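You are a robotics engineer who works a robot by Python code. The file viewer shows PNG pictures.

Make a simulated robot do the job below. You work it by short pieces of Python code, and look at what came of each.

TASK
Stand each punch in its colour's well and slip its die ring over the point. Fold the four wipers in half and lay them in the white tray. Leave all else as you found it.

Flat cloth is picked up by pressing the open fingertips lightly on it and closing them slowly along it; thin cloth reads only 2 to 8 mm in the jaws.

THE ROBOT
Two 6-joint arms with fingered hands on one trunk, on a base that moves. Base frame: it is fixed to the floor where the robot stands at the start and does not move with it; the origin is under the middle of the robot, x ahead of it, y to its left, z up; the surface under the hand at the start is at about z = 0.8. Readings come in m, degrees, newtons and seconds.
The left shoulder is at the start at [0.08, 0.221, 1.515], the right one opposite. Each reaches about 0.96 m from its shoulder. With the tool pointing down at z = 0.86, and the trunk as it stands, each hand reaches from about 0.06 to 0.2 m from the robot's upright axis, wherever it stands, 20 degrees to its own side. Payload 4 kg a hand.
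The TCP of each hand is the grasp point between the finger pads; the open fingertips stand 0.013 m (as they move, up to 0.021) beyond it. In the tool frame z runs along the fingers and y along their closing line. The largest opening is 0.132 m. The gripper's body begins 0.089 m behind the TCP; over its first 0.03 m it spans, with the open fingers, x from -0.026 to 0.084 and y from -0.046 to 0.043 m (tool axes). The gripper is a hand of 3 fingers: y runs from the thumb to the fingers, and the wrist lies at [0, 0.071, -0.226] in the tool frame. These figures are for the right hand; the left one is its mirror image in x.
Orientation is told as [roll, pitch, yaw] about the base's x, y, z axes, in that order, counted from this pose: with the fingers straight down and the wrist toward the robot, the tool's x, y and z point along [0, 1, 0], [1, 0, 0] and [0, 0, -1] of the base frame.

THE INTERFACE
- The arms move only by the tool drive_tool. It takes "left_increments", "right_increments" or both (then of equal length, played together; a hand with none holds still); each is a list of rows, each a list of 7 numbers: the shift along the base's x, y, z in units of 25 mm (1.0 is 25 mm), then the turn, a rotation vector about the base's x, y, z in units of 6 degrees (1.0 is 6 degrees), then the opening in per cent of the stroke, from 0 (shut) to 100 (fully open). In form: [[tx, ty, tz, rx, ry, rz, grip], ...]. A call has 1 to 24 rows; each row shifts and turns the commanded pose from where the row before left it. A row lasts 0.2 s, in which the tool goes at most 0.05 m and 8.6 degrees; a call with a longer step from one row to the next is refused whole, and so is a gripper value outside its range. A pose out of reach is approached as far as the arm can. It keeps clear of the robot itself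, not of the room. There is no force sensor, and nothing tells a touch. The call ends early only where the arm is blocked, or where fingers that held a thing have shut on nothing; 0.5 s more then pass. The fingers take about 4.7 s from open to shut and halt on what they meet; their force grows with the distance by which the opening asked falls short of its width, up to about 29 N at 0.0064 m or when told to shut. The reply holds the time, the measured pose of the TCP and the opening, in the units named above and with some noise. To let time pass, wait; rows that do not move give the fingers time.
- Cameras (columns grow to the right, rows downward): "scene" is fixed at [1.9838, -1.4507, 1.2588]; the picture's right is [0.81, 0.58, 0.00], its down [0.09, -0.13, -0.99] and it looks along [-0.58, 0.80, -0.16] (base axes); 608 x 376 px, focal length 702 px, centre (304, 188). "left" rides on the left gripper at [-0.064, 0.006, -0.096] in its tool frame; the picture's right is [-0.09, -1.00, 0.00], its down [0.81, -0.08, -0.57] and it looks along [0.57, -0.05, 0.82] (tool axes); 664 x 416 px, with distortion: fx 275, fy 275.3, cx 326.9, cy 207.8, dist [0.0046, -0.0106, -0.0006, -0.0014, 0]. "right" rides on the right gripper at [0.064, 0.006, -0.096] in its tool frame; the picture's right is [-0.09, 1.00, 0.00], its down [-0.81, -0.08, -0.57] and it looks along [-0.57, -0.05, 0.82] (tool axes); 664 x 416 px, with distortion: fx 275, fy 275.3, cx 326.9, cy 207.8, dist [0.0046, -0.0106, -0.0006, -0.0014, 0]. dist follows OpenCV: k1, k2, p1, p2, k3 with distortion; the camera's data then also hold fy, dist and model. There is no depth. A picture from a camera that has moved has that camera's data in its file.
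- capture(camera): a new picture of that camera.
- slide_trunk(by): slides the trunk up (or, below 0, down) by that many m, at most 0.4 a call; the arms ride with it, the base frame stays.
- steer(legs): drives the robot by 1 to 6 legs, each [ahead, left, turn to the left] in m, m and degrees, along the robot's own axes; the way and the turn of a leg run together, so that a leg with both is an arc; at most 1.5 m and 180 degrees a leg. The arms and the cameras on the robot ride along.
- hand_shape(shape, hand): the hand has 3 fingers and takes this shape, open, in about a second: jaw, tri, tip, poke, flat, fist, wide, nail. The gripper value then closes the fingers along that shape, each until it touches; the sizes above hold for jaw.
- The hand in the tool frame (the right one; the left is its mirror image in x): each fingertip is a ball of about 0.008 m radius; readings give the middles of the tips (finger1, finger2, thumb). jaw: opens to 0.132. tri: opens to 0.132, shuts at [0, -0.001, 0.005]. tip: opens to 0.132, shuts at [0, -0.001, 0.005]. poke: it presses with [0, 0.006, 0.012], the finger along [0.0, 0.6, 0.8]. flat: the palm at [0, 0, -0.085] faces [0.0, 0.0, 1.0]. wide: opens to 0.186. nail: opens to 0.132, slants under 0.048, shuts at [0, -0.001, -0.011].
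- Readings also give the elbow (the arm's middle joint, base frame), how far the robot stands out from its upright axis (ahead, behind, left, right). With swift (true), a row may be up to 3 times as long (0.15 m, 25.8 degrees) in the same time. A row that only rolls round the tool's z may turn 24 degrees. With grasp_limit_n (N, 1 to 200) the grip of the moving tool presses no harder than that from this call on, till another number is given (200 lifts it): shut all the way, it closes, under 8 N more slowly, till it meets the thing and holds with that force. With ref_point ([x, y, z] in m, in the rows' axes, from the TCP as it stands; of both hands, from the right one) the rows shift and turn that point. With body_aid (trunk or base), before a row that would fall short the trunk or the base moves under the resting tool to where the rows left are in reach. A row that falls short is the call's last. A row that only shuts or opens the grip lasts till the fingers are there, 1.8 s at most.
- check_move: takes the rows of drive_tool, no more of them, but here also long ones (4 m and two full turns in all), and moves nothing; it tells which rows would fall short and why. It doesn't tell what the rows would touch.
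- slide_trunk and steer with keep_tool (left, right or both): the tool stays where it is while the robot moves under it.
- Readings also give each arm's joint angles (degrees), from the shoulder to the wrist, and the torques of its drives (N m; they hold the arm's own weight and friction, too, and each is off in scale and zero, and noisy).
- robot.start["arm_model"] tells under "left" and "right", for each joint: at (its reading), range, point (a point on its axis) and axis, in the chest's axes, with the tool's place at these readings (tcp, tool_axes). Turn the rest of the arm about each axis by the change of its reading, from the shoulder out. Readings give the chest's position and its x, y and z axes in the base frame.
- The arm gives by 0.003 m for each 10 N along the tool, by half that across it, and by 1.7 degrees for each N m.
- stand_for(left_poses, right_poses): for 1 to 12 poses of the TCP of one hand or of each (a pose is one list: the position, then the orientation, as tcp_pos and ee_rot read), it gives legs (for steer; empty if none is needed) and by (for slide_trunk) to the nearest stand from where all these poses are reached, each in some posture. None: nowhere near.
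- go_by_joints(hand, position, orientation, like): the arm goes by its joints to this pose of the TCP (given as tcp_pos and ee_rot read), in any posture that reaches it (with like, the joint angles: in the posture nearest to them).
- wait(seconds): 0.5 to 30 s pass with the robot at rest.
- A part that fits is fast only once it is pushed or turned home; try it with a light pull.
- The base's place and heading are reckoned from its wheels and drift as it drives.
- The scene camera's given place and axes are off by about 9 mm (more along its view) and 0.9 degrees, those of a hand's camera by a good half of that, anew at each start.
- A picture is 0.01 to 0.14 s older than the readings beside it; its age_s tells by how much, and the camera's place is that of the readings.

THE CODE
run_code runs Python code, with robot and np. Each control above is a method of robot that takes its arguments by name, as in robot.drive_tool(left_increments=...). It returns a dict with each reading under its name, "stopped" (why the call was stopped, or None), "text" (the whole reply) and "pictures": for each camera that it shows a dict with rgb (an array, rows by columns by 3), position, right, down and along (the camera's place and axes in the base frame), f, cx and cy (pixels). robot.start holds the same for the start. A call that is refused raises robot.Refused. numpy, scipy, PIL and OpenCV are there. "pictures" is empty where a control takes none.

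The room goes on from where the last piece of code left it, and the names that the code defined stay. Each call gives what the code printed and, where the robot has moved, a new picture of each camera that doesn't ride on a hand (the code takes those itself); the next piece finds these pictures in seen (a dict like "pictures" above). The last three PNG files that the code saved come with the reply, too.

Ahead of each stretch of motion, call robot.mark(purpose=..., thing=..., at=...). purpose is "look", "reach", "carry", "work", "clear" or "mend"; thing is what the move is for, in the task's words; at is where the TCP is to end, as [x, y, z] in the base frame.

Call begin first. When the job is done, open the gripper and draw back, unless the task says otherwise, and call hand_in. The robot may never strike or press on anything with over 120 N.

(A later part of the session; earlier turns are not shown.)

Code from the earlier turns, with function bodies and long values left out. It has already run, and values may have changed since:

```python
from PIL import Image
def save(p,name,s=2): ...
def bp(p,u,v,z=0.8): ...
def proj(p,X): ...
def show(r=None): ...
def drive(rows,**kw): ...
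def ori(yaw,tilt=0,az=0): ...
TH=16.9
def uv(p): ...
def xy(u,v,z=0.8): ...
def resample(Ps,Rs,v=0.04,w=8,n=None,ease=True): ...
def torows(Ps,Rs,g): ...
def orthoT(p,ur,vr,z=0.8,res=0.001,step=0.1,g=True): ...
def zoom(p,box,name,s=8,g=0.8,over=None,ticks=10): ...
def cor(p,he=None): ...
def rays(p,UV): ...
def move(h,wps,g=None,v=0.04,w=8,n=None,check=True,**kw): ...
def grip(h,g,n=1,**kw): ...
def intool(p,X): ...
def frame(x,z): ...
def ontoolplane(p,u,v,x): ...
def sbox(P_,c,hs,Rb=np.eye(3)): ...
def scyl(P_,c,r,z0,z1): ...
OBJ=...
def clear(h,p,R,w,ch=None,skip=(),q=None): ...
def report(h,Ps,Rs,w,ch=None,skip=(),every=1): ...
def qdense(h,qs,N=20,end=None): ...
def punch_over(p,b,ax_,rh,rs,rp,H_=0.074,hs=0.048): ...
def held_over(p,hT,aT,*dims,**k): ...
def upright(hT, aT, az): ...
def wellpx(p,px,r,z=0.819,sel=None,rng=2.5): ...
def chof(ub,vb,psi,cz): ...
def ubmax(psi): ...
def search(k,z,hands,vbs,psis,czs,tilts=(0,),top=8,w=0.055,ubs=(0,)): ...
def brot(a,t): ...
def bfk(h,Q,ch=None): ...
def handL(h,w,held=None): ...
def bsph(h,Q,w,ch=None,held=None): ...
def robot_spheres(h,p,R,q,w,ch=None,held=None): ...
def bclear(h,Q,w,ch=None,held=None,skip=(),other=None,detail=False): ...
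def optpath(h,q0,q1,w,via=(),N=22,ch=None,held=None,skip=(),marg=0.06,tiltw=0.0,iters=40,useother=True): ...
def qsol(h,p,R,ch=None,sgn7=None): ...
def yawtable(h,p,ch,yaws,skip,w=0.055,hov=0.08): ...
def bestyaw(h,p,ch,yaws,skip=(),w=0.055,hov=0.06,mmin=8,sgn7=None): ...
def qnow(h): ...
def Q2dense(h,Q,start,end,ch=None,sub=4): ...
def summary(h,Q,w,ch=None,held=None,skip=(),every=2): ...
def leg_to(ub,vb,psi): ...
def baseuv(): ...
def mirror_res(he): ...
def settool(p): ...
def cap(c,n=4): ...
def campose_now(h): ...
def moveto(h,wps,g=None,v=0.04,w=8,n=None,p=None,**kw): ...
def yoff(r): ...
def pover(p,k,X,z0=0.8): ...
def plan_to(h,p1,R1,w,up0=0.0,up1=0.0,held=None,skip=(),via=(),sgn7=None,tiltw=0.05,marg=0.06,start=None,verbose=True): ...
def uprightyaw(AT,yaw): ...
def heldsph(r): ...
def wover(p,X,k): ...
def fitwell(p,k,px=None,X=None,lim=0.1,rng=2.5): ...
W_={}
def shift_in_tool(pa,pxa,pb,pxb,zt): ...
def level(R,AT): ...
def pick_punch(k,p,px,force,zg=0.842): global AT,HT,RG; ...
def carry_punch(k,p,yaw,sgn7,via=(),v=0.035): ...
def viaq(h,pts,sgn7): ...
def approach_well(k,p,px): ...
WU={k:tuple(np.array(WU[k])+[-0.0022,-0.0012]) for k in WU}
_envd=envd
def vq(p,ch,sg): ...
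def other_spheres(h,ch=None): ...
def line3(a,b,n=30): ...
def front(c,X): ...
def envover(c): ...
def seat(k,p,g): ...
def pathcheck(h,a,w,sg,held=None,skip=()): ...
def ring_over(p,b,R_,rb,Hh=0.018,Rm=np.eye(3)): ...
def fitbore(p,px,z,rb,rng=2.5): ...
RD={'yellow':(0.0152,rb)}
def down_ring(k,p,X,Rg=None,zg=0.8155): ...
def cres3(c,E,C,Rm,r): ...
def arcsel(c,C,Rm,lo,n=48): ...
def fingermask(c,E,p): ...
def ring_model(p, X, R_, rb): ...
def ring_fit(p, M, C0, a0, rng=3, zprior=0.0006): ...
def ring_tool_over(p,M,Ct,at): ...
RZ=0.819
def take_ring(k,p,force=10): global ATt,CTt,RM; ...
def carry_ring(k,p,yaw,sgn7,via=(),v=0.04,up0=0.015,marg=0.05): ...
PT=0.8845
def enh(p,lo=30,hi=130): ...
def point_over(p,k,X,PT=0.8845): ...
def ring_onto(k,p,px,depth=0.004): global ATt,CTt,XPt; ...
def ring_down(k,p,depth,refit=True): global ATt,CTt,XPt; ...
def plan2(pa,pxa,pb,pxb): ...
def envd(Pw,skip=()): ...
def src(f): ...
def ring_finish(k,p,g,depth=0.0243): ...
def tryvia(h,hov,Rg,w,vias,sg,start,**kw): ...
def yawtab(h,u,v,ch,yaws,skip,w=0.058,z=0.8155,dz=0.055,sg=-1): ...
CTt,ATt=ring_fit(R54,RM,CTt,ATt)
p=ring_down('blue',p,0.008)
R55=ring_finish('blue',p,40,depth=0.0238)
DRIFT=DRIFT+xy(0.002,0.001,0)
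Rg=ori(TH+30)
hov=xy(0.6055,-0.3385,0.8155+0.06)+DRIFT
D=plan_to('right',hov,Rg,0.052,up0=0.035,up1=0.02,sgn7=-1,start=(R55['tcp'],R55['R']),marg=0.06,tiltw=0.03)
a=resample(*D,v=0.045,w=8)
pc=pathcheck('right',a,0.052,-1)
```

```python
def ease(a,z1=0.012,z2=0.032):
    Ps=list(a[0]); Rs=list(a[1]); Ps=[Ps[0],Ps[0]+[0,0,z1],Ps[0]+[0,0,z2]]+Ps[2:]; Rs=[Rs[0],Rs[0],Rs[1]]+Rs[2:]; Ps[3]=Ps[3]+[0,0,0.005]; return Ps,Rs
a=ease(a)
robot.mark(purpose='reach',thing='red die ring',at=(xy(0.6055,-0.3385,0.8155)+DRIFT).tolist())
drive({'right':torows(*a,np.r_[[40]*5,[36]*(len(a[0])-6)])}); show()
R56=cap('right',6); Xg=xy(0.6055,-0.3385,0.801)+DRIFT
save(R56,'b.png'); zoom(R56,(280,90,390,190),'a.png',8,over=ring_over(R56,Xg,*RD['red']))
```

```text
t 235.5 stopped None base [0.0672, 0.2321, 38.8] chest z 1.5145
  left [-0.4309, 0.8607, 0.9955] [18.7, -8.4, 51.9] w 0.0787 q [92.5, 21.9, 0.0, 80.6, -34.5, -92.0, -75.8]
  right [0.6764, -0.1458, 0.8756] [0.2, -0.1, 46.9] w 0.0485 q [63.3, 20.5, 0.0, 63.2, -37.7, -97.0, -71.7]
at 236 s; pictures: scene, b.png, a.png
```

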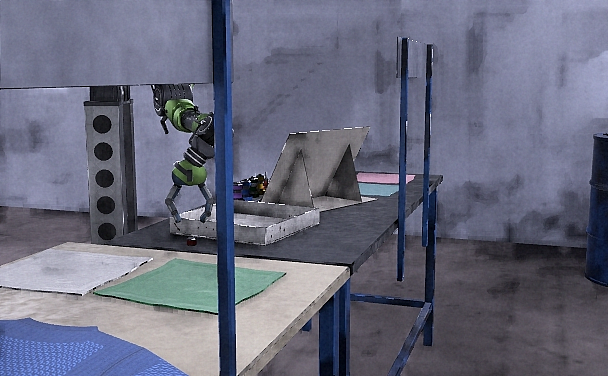

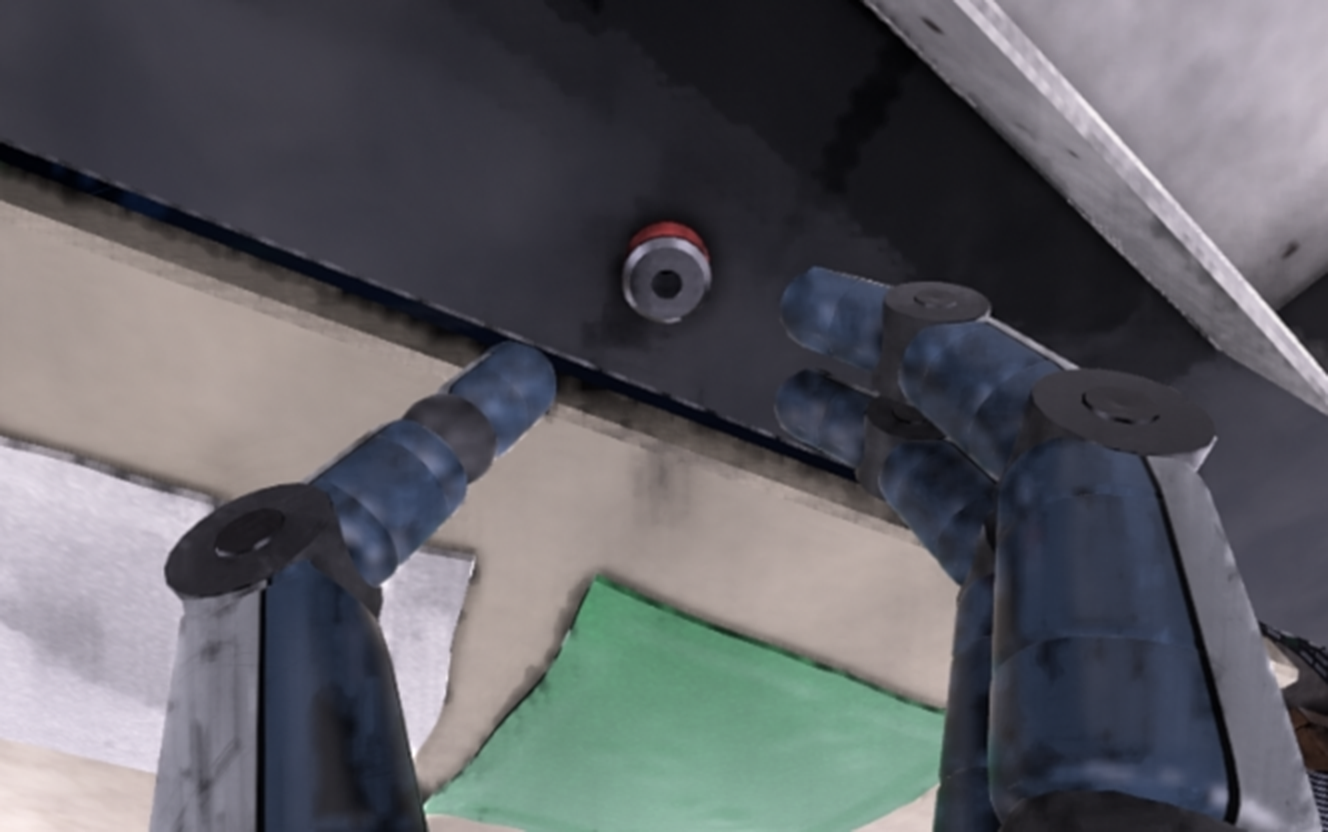

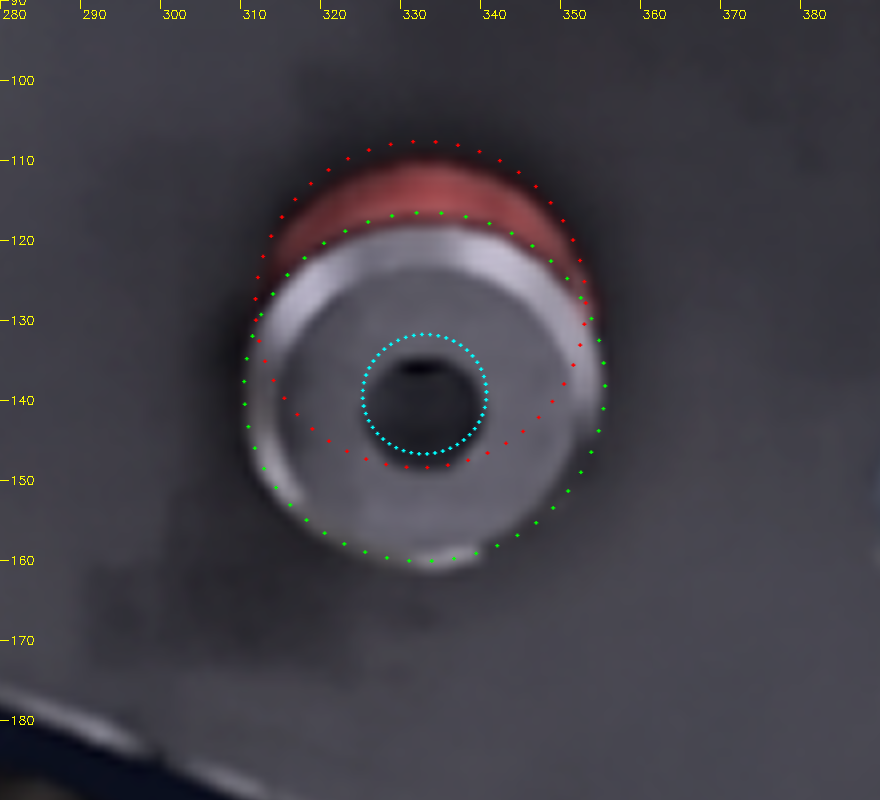

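```python
X,rb=fitbore(R56,(333.3,141.8),RZ,0.0044); print(uv(X-DRIFT)); RD['red']=(0.0131,rb); OBJ['r_red'][:2]=uv(X-DRIFT)[:2].tolist()
R57=down_ring('red',R56,X); show()
zoom(R57,(250,110,420,260),'a.png',6,over=ring_over(R57,X-[0,0,0.018],*RD['red']))
```

```text
bore [ 0.6788 -0.1454  0.819 ] 0.00441 48 0.11
[ 0.6061 -0.3398  0.819 ]
[(0.027, 'tray', 'knuck')]
tcp err [-0.0005  0.      0.0002]
t 237.4 stopped None base [0.0672, 0.2321, 38.8] chest z 1.5145
  left [-0.4307, 0.8604, 0.9957] [18.7, -8.4, 51.9] w 0.0787 q [92.5, 21.9, 0.0, 80.6, -34.5, -92.0, -75.8]
  right [0.6763, -0.1462, 0.8158] [-0.2, 0.1, 46.9] w 0.0485 q [63.2, 24.5, 0.0, 46.4, -37.7, -86.6, -63.6]
at 237 s; pictures: scene, a.png
```

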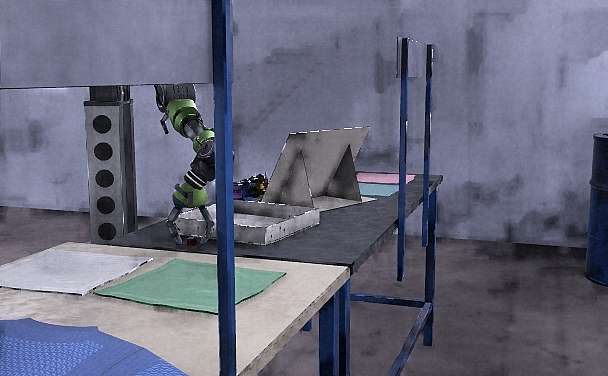

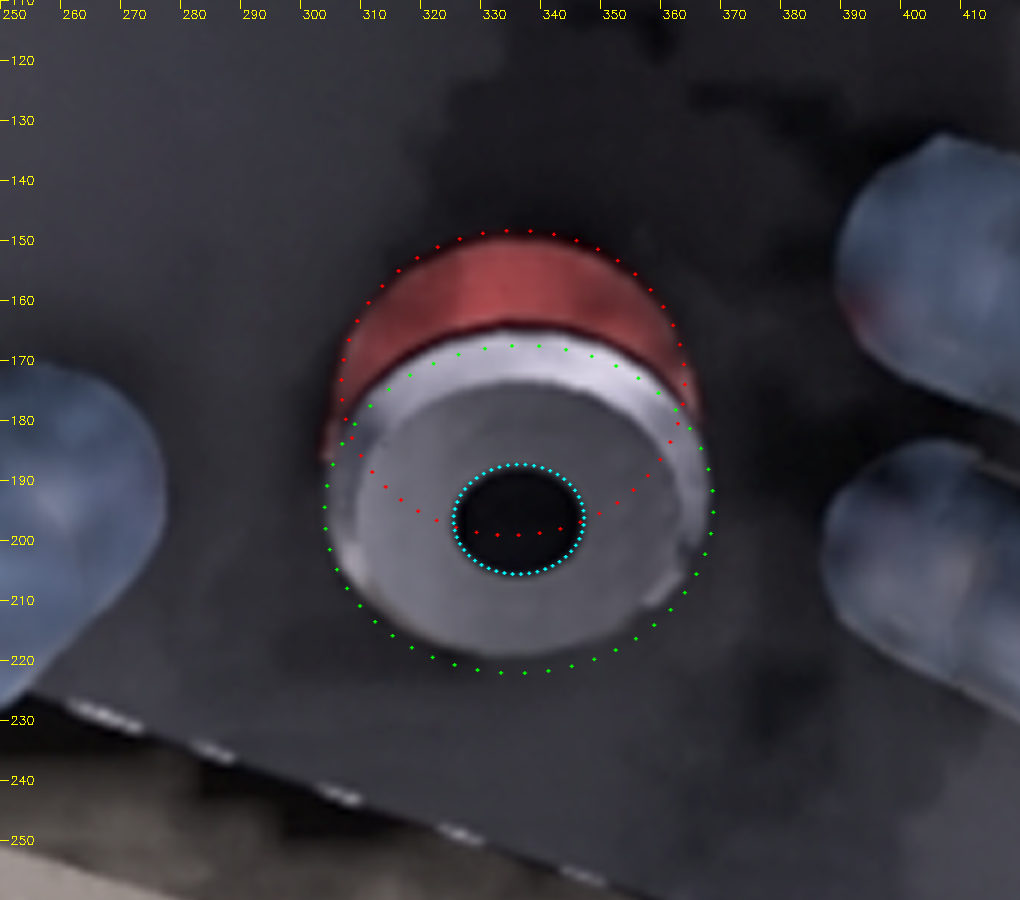

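```python
R58=take_ring('red',R57,10)
a,mc=carry_ring('red',R58,172,-1,v=0.044,up0=0.03)
print(pathcheck('right',a,0.03,-1,held=[(0.005,0.013)]))
```

```text
bore [ 0.6789 -0.1456  0.819 ] 0.00442 48 0.11
  edge 0 0.00442 0 48 0.11
  edge 1 0.01095 0 28 0.31
  edge 2 0.0131 0.002 18 0.21
  edge 3 0.0131 0.01669 19 0.19
[-0.0006  0.0014 -0.0033]
[[0.012, 0.016, 0.0051], [-0.0123, 0.0167, 0.0052], [-0.0008, -0.0172, 0.0045]] 0.0196
ring in tool [-0.0009  0.0013 -0.0034] [-0.0006  0.014  -0.9999] n [48, 16, 12, 13] rms 0.12
t 240.6 stopped None base [0.0672, 0.2321, 38.8] chest z 1.5145
  left [-0.4308, 0.8604, 0.9956] [18.7, -8.4, 51.9] w 0.0787 q [92.5, 21.9, 0.0, 80.6, -34.5, -92.0, -75.8]
  right [0.6769, -0.1457, 0.8466] [-0.3, 0.1, 46.9] w 0.0184 q [63.1, 21.8, 0.0, 56.2, -37.6, -92.3, -67.8]
ring in tool [-0.0007  0.0019 -0.0033] [ 0.033   0.0264 -0.9991] n [48, 17, 11, 12] rms 0.19
   [ 0.605 -0.34   0.877] tilt 0 (0.054, 'tray', 'fing') 18
   [ 0.608 -0.241  0.919] tilt 3 (0.053, 'tray', 'held') 11
   [ 0.601 -0.119  0.927] tilt 5 (0.109, 'table', 'held') 9
   [0.585 0.007 0.931] tilt 5 (0.077, 'tray', 'tip') 8
   [0.562 0.131 0.938] tilt 4 (0.061, 'board', 'tip') 8
   [0.531 0.255 0.947] tilt 3 (0.049, 'gusset0', 'knuck') 8
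   [0.509 0.379 0.951] tilt 3 (0.052, 'p_green', 'held') 13
   [0.491 0.498 0.941] tilt 2 (0.04, 'p_red', 'held') 25
  min (0.04, 'p_red', 'held') joint margin 7.9
23 min (0.041, 'p_red', 'held') end (0.028, 'p_red', 'held')
[(0.028, 'table', 'held'), (0.047, 'tray', 'fing'), (0.042, 'tray', 'tip'), (0.047, 'tray', 'held'), (0.058, 'tray', 'held'), (0.076, 'tray', 'tip'), (0.105, 'tray', 'tip'), (0.105, 'tray', 'tip'), (0.096, 'tray', 'tip'), (0.087, 'tray', 'tip'), (0.071, 'tray', 'tip'), (0.068, 'tray', 'held'), (0.062, 'board', 'tip'), (0.06, 'p_purple', 'tip'), (0.048, 'p_purple', 'tip'), (0.052, 'p_purple', 'held'), (0.045, 'gusset0', 'knuck'), (0.053, 'p_green', 'tip'), (0.05, 'p_green', 'held'), (0.051, 'p_yellow', 'held'), (0.05, 'p_yellow', 'held'), (0.041, 'p_red', 'held'), (0.028, 'p_red', 'held')]
at 241 s; pictures: scene, a.png
```

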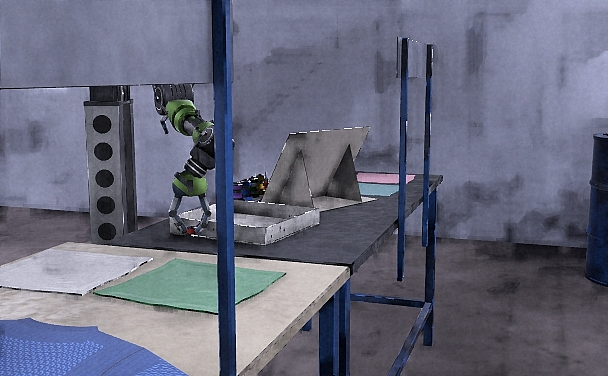

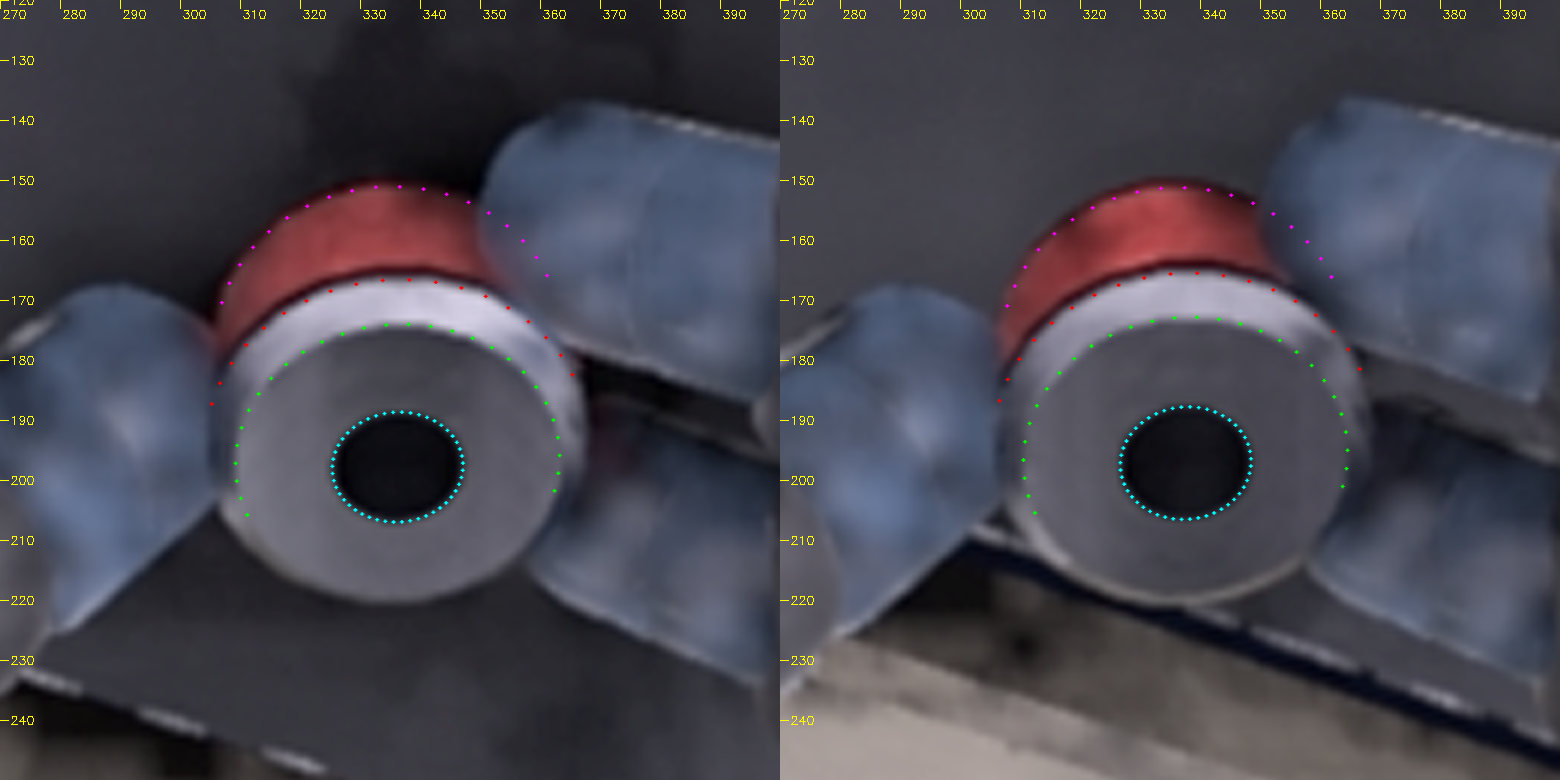

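```python
drive({'right':torows(*a,0)}); show()
R59=cap('right',6); CTt,ATt=ring_fit(R59,RM,CTt,ATt)
Xg=xy(*WU['red'],PT)+DRIFT; px=proj(cor(R59),Xg); print(px,proj(cor(R59),Xg-[0,0,0.0625]))
save(R59,'b.png')
zoom(R59,(295,55,365,135),'a.png',12,over=point_over(R59,'red',Xg)+wover(R59,Xg,'red'),ticks=5)
zoom(R59,(290,140,380,230),'c.png',9,over=ring_tool_over(R59,RM,CTt,ATt));
```

```text
t 245.7 stopped None base [0.0672, 0.2321, 38.8] chest z 1.5145
  left [-0.431, 0.8607, 0.9951] [18.7, -8.4, 51.9] w 0.0787 q [92.6, 21.6, 0.0, 81.2, -34.4, -92.1, -76.0]
  right [0.3215, 0.6219, 0.9287] [2.0, -1.6, -171.2] w 0.0186 q [-52.4, 19.4, 0.0, 74.1, -38.2, -89.4, -99.4]
ring in tool [-0.0003  0.0015 -0.004 ] [ 0.0005  0.0063 -1.    ] n [48, 17, 10, 12] rms 0.23
[330.8453 112.8452] [327.5154  89.7896]
at 246 s; pictures: scene, b.png, a.png, c.png
```

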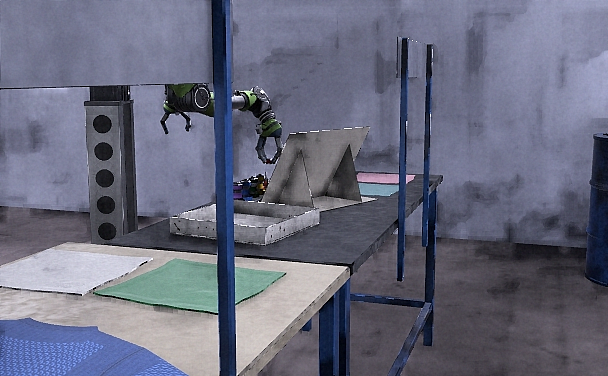

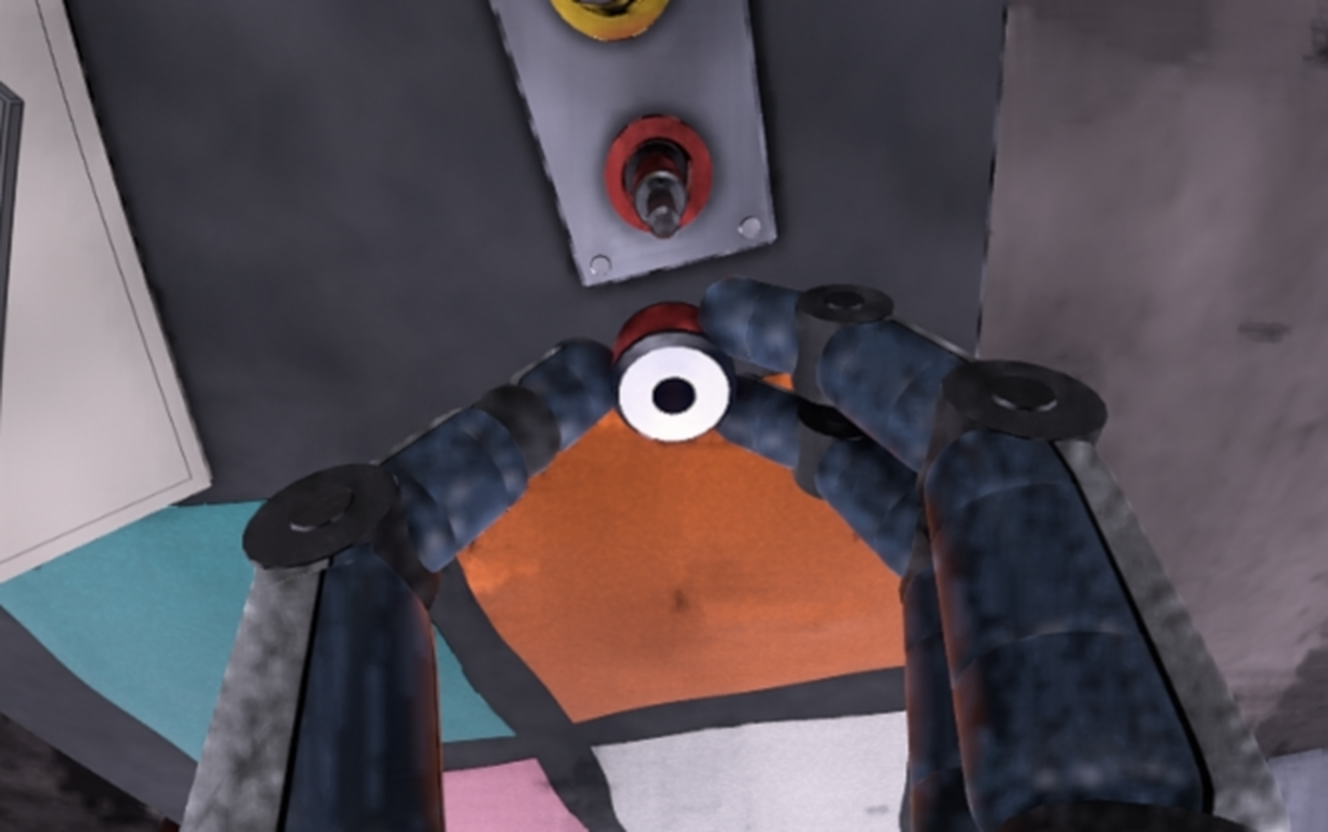

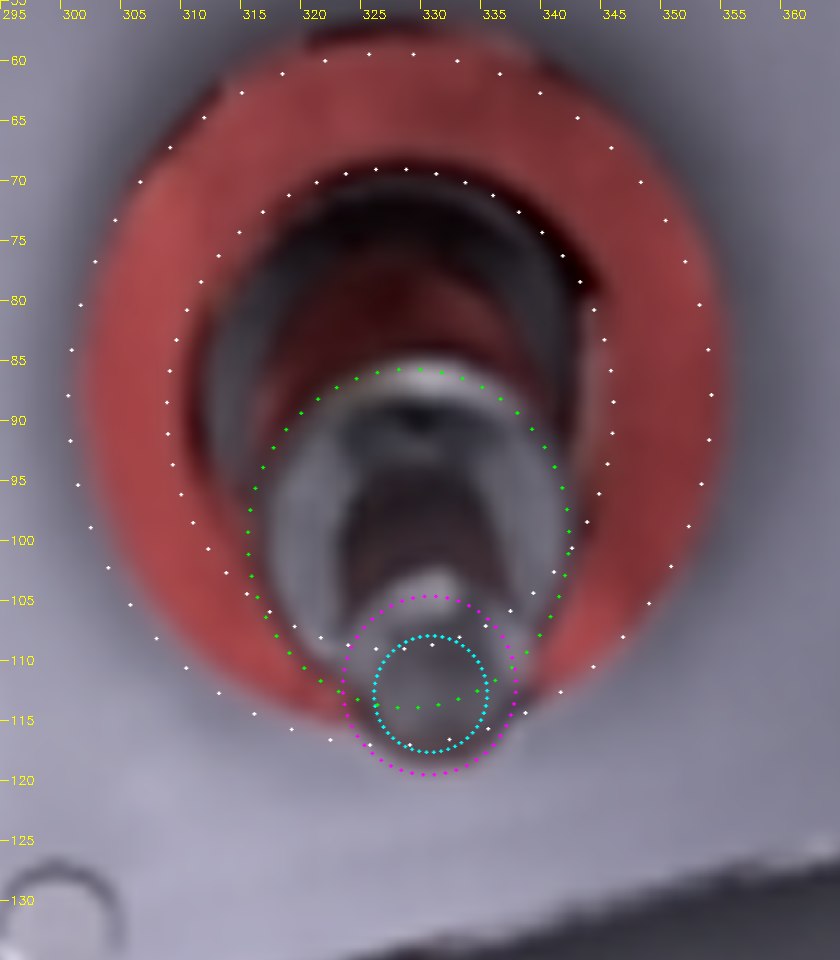

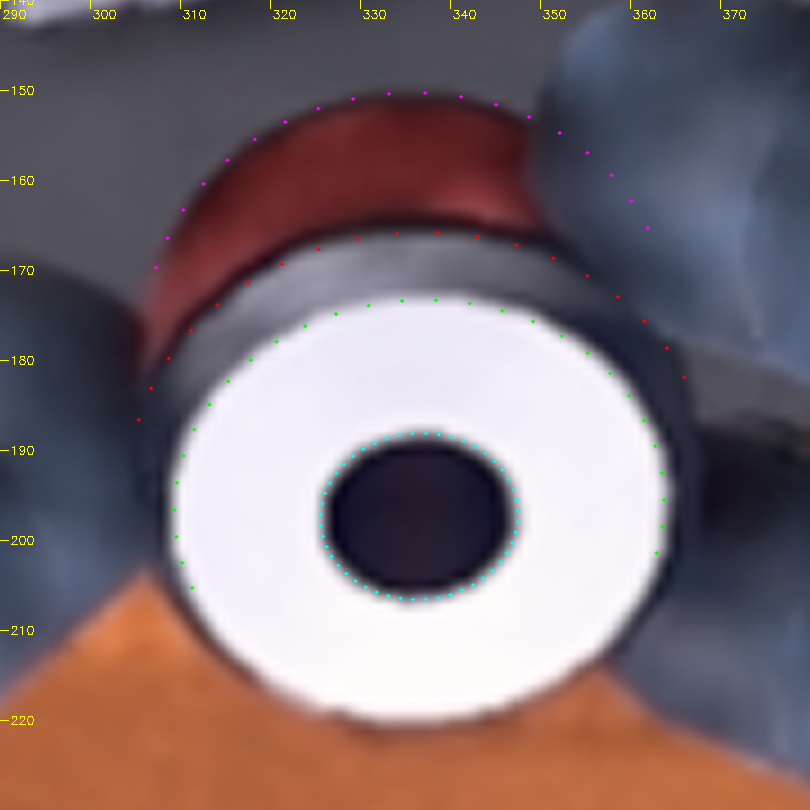

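```python
W_['red']=fitwell(R59,'red',px=(328.7,88.3),lim=0.4); print(bp(cor(R59),331.2,111.1,PT)-W_['red'],uv(W_['red']-DRIFT))
p=ring_onto('red',R59,(331.2,111.1)); show()
zoom(p,(300,100,370,170),'b.png',12,over=point_over(p,'red',XPt)[2:]+wover(p,W_['red'],'red'),ticks=5);
```

```text
well red [0.3229 0.6016 0.822 ] n [23, 29] rms 0.22
[ 0.0007 -0.0001  0.0625] [0.4828 0.4783 0.822 ]
ring in tool [-0.0004  0.0015 -0.0039] [ 0.0103  0.0099 -0.9999] n [48, 17, 10, 12] rms 0.27
ring bottom - point top [-0.0002  0.0002  0.0036] axis [-0.0025 -0.0043  1.    ]
t 247.4 stopped None base [0.0672, 0.2321, 38.8] chest z 1.5145
  left [-0.4312, 0.8614, 0.9948] [18.7, -8.4, 51.9] w 0.0787 q [92.6, 21.7, 0.0, 81.1, -34.5, -92.1, -75.9]
  right [0.3231, 0.6004, 0.9021] [0.5, -0.4, -171.2] w 0.0186 q [-52.7, 15.0, 0.0, 75.8, -39.4, -86.2, -96.4]
at 247 s; pictures: scene, a.png, b.png
```

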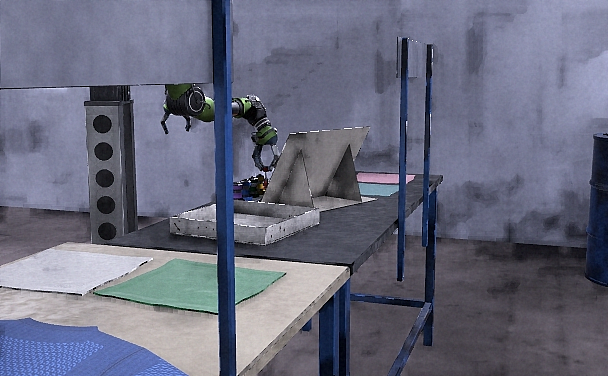

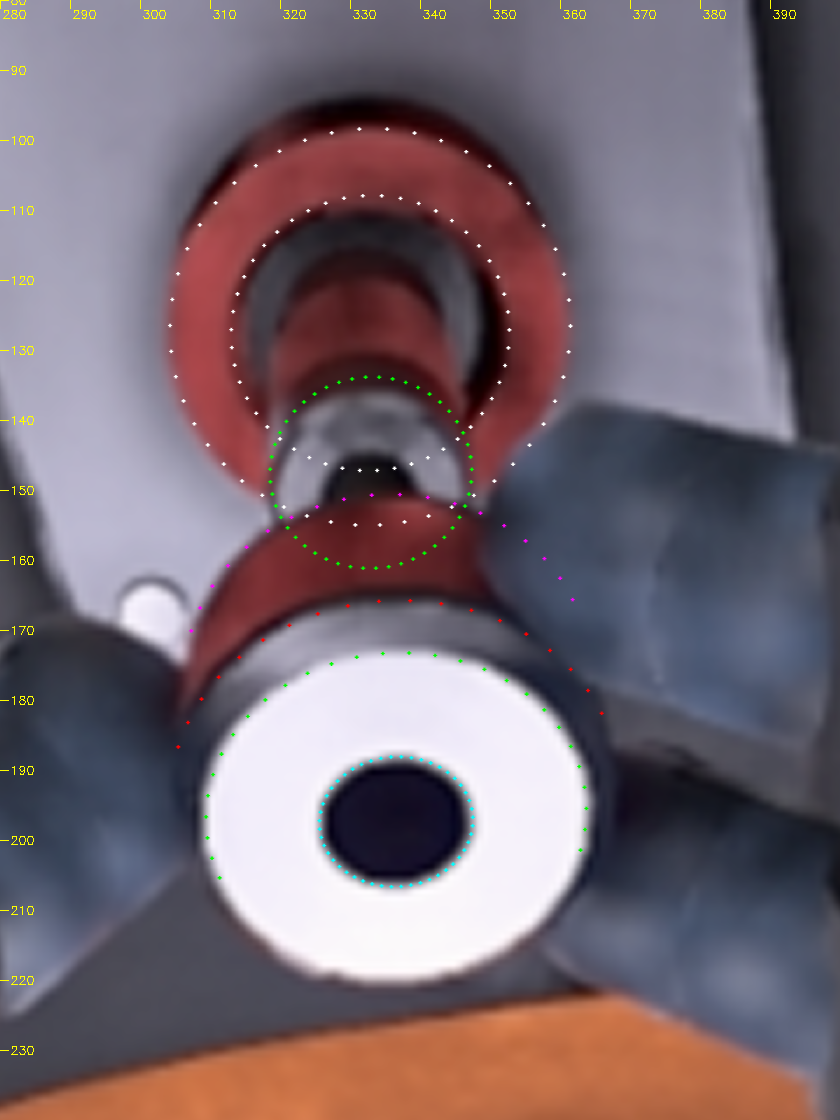

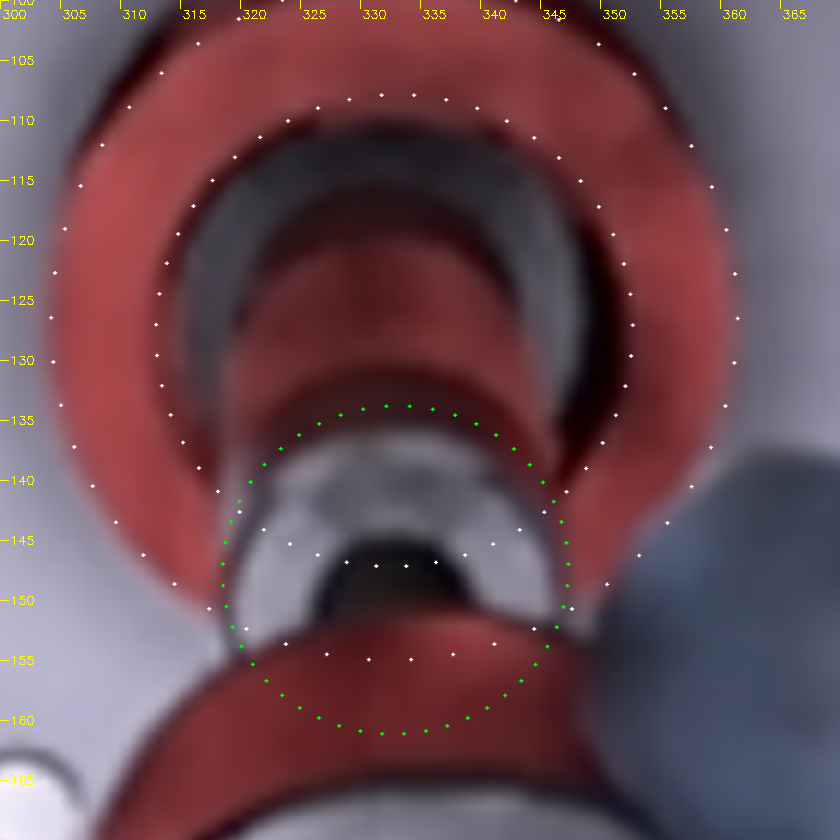

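```python
p=ring_down('red',p,0.008); show()
```

```text
well red [0.3232 0.6017 0.822 ] n [20, 24] rms 0.27
shift [0.0003 0.0001 0.    ]
[[0.012, 0.0149, 0.0054], [-0.0123, 0.0167, 0.0052], [-0.0008, -0.0172, 0.0045]]
ring in tool [-0.0003  0.0015 -0.0041] [-0.003   0.0008 -1.    ] n [48, 17, 10, 11] rms 0.26
ring bottom - point top [ 0.0003 -0.0006 -0.0071] axis [0.005  0.0094 0.9999]
t 248.5 stopped None base [0.0672, 0.2321, 38.8] chest z 1.5145
  left [-0.4312, 0.8613, 0.9949] [18.7, -8.4, 51.9] w 0.0787 q [92.6, 21.7, 0.0, 81.1, -34.5, -92.1, -76.0]
  right [0.3241, 0.6001, 0.8909] [0.4, -0.4, -171.2] w 0.0186 q [-52.6, 15.1, 0.0, 73.8, -39.5, -84.6, -95.2]
at 249 s; pictures: scene, a.png
```

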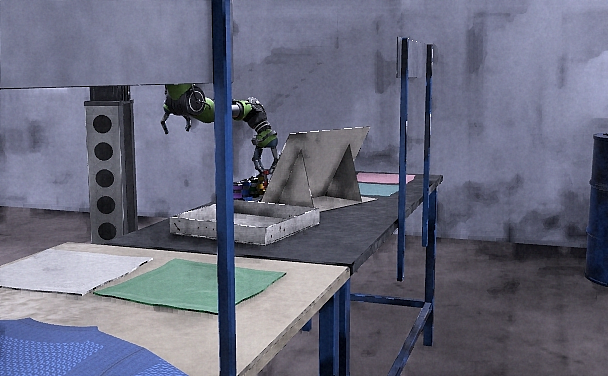

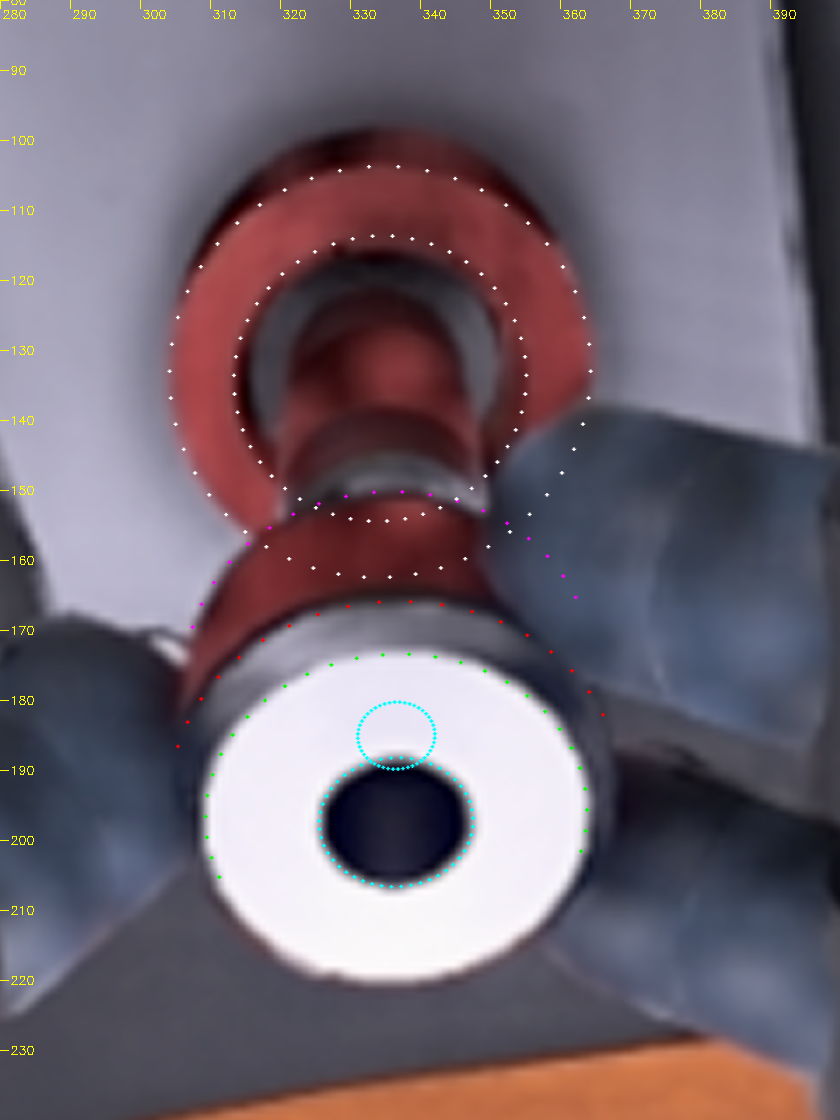

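```python
p=ring_down('red',p,0.0238,refit=False); show()
```

```text
[[0.012, 0.0149, 0.0054], [-0.0123, 0.0167, 0.0052], [-0.0008, -0.0172, 0.0045]]
ring in tool [ 0.0002  0.0014 -0.0055] [-0.0171 -0.0167 -0.9997] n [36, 15, 9, 10] rms 0.41
ring bottom - point top [-0.0003 -0.0012 -0.0215] axis [0.02   0.0254 0.9995]
t 249.7 stopped None base [0.0672, 0.2321, 38.8] chest z 1.5145
  left [-0.4313, 0.8613, 0.995] [18.7, -8.4, 51.9] w 0.0787 q [92.6, 21.7, 0.0, 81.1, -34.5, -92.1, -75.9]
  right [0.3236, 0.6002, 0.8753] [0.4, -0.4, -171.2] w 0.0184 q [-52.6, 15.6, 0.0, 70.5, -39.7, -82.4, -93.3]
at 250 s; pictures: scene, a.png
```

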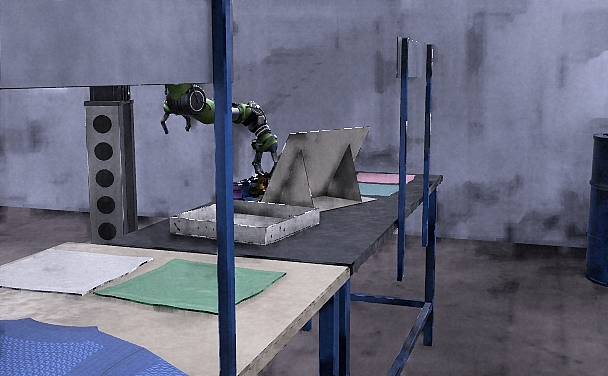

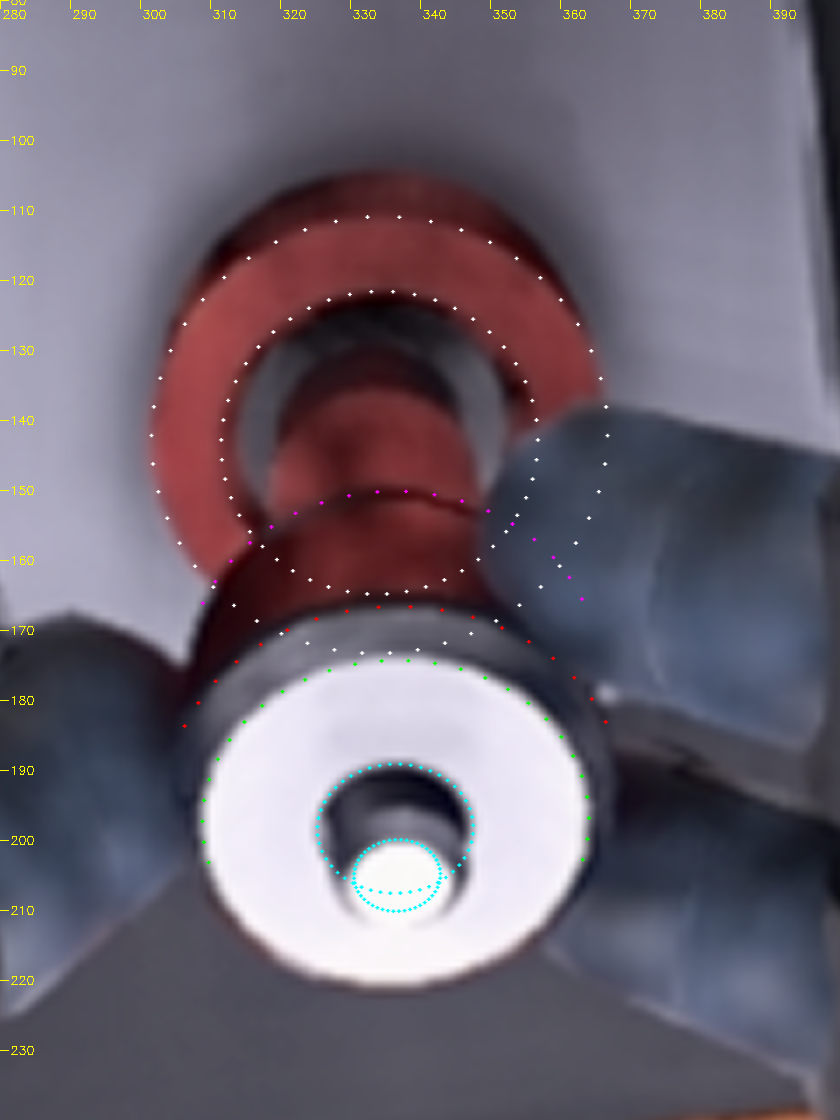

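```python
robot.mark(purpose='clear',thing='red die ring',at=(p['tcp']+[0,0,0.07]).tolist())
grip('right',40); show(); R60=cap('right',6); OBJ['p_red'][2]=0.0131
zoom(R60,(280,100,400,240),'a.png',7,over=point_over(R60,'red',XPt)[:1]+ring_over(R60,XPt-[0,0,0.0256],*RD['red']))
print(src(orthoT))
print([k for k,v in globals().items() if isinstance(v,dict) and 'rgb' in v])
```

```text
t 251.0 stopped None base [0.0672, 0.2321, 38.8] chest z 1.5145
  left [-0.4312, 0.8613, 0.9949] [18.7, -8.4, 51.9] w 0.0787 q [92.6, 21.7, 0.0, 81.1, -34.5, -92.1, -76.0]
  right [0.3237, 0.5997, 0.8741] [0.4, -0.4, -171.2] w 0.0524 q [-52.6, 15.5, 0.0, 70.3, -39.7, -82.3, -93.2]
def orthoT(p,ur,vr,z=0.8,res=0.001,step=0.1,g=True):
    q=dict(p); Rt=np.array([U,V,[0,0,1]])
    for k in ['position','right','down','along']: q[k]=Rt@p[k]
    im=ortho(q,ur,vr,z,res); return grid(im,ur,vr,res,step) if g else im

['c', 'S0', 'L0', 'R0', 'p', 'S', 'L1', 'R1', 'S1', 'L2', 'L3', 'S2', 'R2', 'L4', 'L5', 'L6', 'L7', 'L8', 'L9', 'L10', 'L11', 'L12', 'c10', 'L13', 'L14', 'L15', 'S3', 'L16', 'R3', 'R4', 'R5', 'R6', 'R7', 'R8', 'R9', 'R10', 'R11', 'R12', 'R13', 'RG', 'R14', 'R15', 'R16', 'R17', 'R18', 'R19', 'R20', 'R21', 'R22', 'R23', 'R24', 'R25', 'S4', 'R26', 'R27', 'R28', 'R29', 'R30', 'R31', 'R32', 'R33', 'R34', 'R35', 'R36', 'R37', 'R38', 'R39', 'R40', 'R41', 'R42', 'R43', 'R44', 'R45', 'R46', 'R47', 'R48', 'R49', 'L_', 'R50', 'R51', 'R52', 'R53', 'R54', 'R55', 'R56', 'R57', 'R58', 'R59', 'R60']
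at 251 s; pictures: scene, a.png
```

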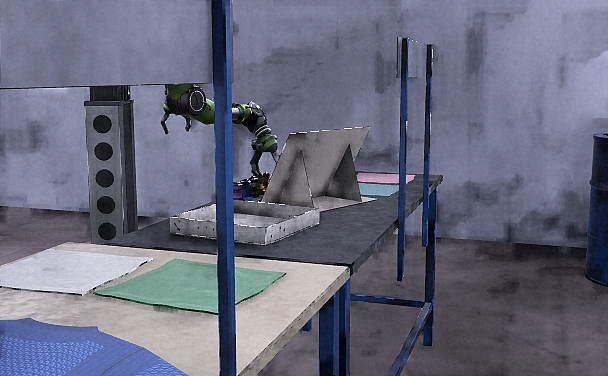

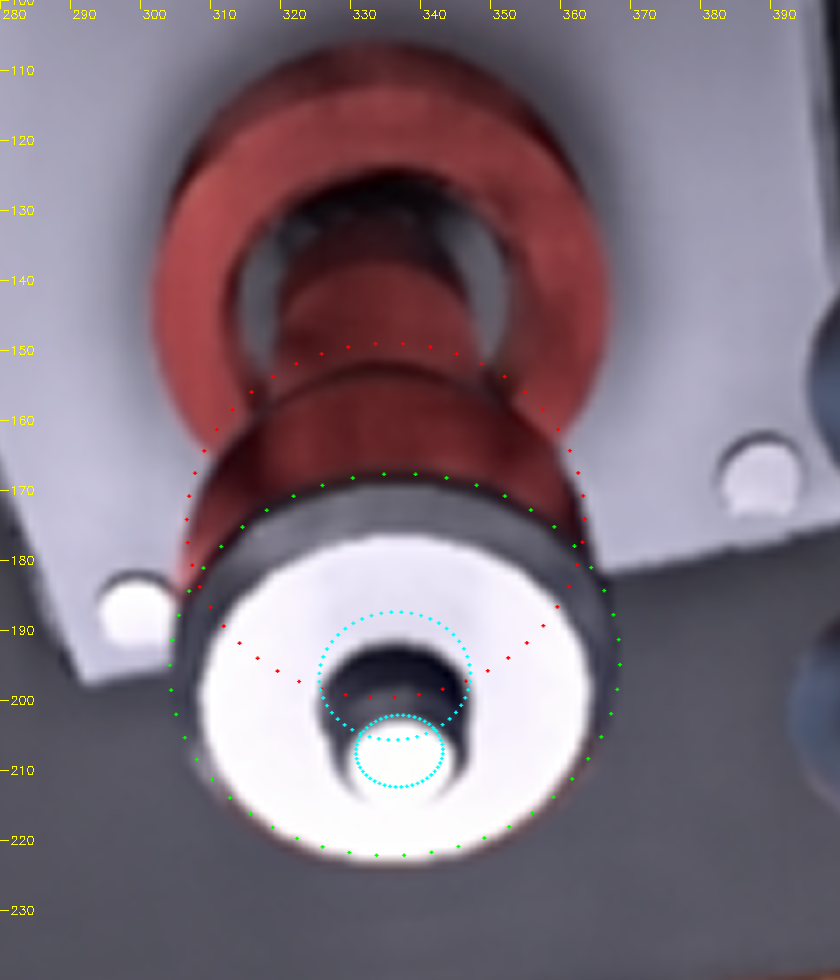

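```python
cent={'orange':(0.51,0.71),'white':(0.51,1.01),'teal':(0.81,0.71),'pink':(0.81,1.01)}
for k,v in list(globals().items()):
    if isinstance(v,dict) and 'rgb' in v and v.get('cam') in('left','right') and k[0] in 'LR':
        c_=cor(v); o=[]
        for n,(u_,v_) in cent.items():
            X_=xy(u_,v_,0.8); d=X_-c_['position']; px=proj(c_,X_)
            if d@c_['along']>0 and 0<px[0]<664 and 0<px[1]<416: o.append((n,round(275*(-d[2])/np.linalg.norm(d)**2)))
        if len(o)>=2 and max(x[1] for x in o)>330: print(k,o)
```

```text
L16 [('orange', 400), ('white', 170), ('teal', 183), ('pink', 113)]
R15 [('orange', 451), ('teal', 251)]
R24 [('orange', 650), ('white', 210), ('pink', 153)]
R26 [('orange', 164), ('teal', 418)]
R27 [('orange', 134), ('teal', 361)]
R59 [('orange', 512), ('white', 169), ('teal', 274)]
R60 [('orange', 415), ('teal', 210)]
at 251 s; pictures: none, as the robot has not moved
```

```python
ims=[orthoT(cor(globals()[k]),(0.33,1.05),(0.5,1.22),0.802,0.0015) for k in ['L16','R24','R26','R59','R48','R15']]
Image.fromarray(np.vstack([np.hstack(ims[:3]),np.hstack(ims[3:])])).save('a.png')
ims=[orthoT(cor(globals()[k]),(0.33,1.05),(0.5,1.22),0.802,0.0015) for k in ['L0','L1','L2','L3','R43','R54']]
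Image.fromarray(np.vstack([np.hstack(ims[:3]),np.hstack(ims[3:])])).save('b.png')
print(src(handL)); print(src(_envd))
```

```text
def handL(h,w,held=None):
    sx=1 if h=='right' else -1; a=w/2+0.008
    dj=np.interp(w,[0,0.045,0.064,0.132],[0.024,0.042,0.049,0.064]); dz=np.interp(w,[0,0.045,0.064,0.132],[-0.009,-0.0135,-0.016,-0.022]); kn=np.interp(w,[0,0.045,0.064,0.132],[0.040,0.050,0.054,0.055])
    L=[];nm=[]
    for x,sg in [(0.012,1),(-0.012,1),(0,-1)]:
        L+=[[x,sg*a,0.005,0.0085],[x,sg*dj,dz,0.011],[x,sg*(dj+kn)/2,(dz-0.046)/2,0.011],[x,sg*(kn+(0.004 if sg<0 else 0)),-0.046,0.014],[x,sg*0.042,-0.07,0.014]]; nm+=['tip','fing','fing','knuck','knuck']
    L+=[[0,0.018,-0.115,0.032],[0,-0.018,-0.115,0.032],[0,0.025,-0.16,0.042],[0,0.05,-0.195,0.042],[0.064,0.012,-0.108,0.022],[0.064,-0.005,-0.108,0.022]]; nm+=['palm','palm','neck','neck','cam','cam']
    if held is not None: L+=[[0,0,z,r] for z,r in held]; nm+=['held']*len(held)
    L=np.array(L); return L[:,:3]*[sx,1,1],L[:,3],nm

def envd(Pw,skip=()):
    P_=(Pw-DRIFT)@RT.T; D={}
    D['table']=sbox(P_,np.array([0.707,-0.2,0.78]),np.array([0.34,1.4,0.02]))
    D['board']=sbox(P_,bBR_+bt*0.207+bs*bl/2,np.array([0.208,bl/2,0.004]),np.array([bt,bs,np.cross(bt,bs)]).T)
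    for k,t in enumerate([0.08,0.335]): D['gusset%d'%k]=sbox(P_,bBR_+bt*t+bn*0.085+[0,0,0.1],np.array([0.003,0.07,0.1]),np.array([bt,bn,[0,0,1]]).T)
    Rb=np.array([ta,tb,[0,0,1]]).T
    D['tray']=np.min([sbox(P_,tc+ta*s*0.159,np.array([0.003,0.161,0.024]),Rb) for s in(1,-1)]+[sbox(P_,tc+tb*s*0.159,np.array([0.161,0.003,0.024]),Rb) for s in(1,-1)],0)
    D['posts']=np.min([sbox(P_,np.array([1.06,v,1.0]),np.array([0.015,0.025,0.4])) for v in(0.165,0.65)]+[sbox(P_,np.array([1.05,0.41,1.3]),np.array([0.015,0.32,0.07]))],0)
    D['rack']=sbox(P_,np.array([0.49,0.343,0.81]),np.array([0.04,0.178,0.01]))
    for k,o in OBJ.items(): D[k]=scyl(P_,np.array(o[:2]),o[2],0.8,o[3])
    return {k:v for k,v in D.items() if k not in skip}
at 251 s; pictures: a.png, b.png
```

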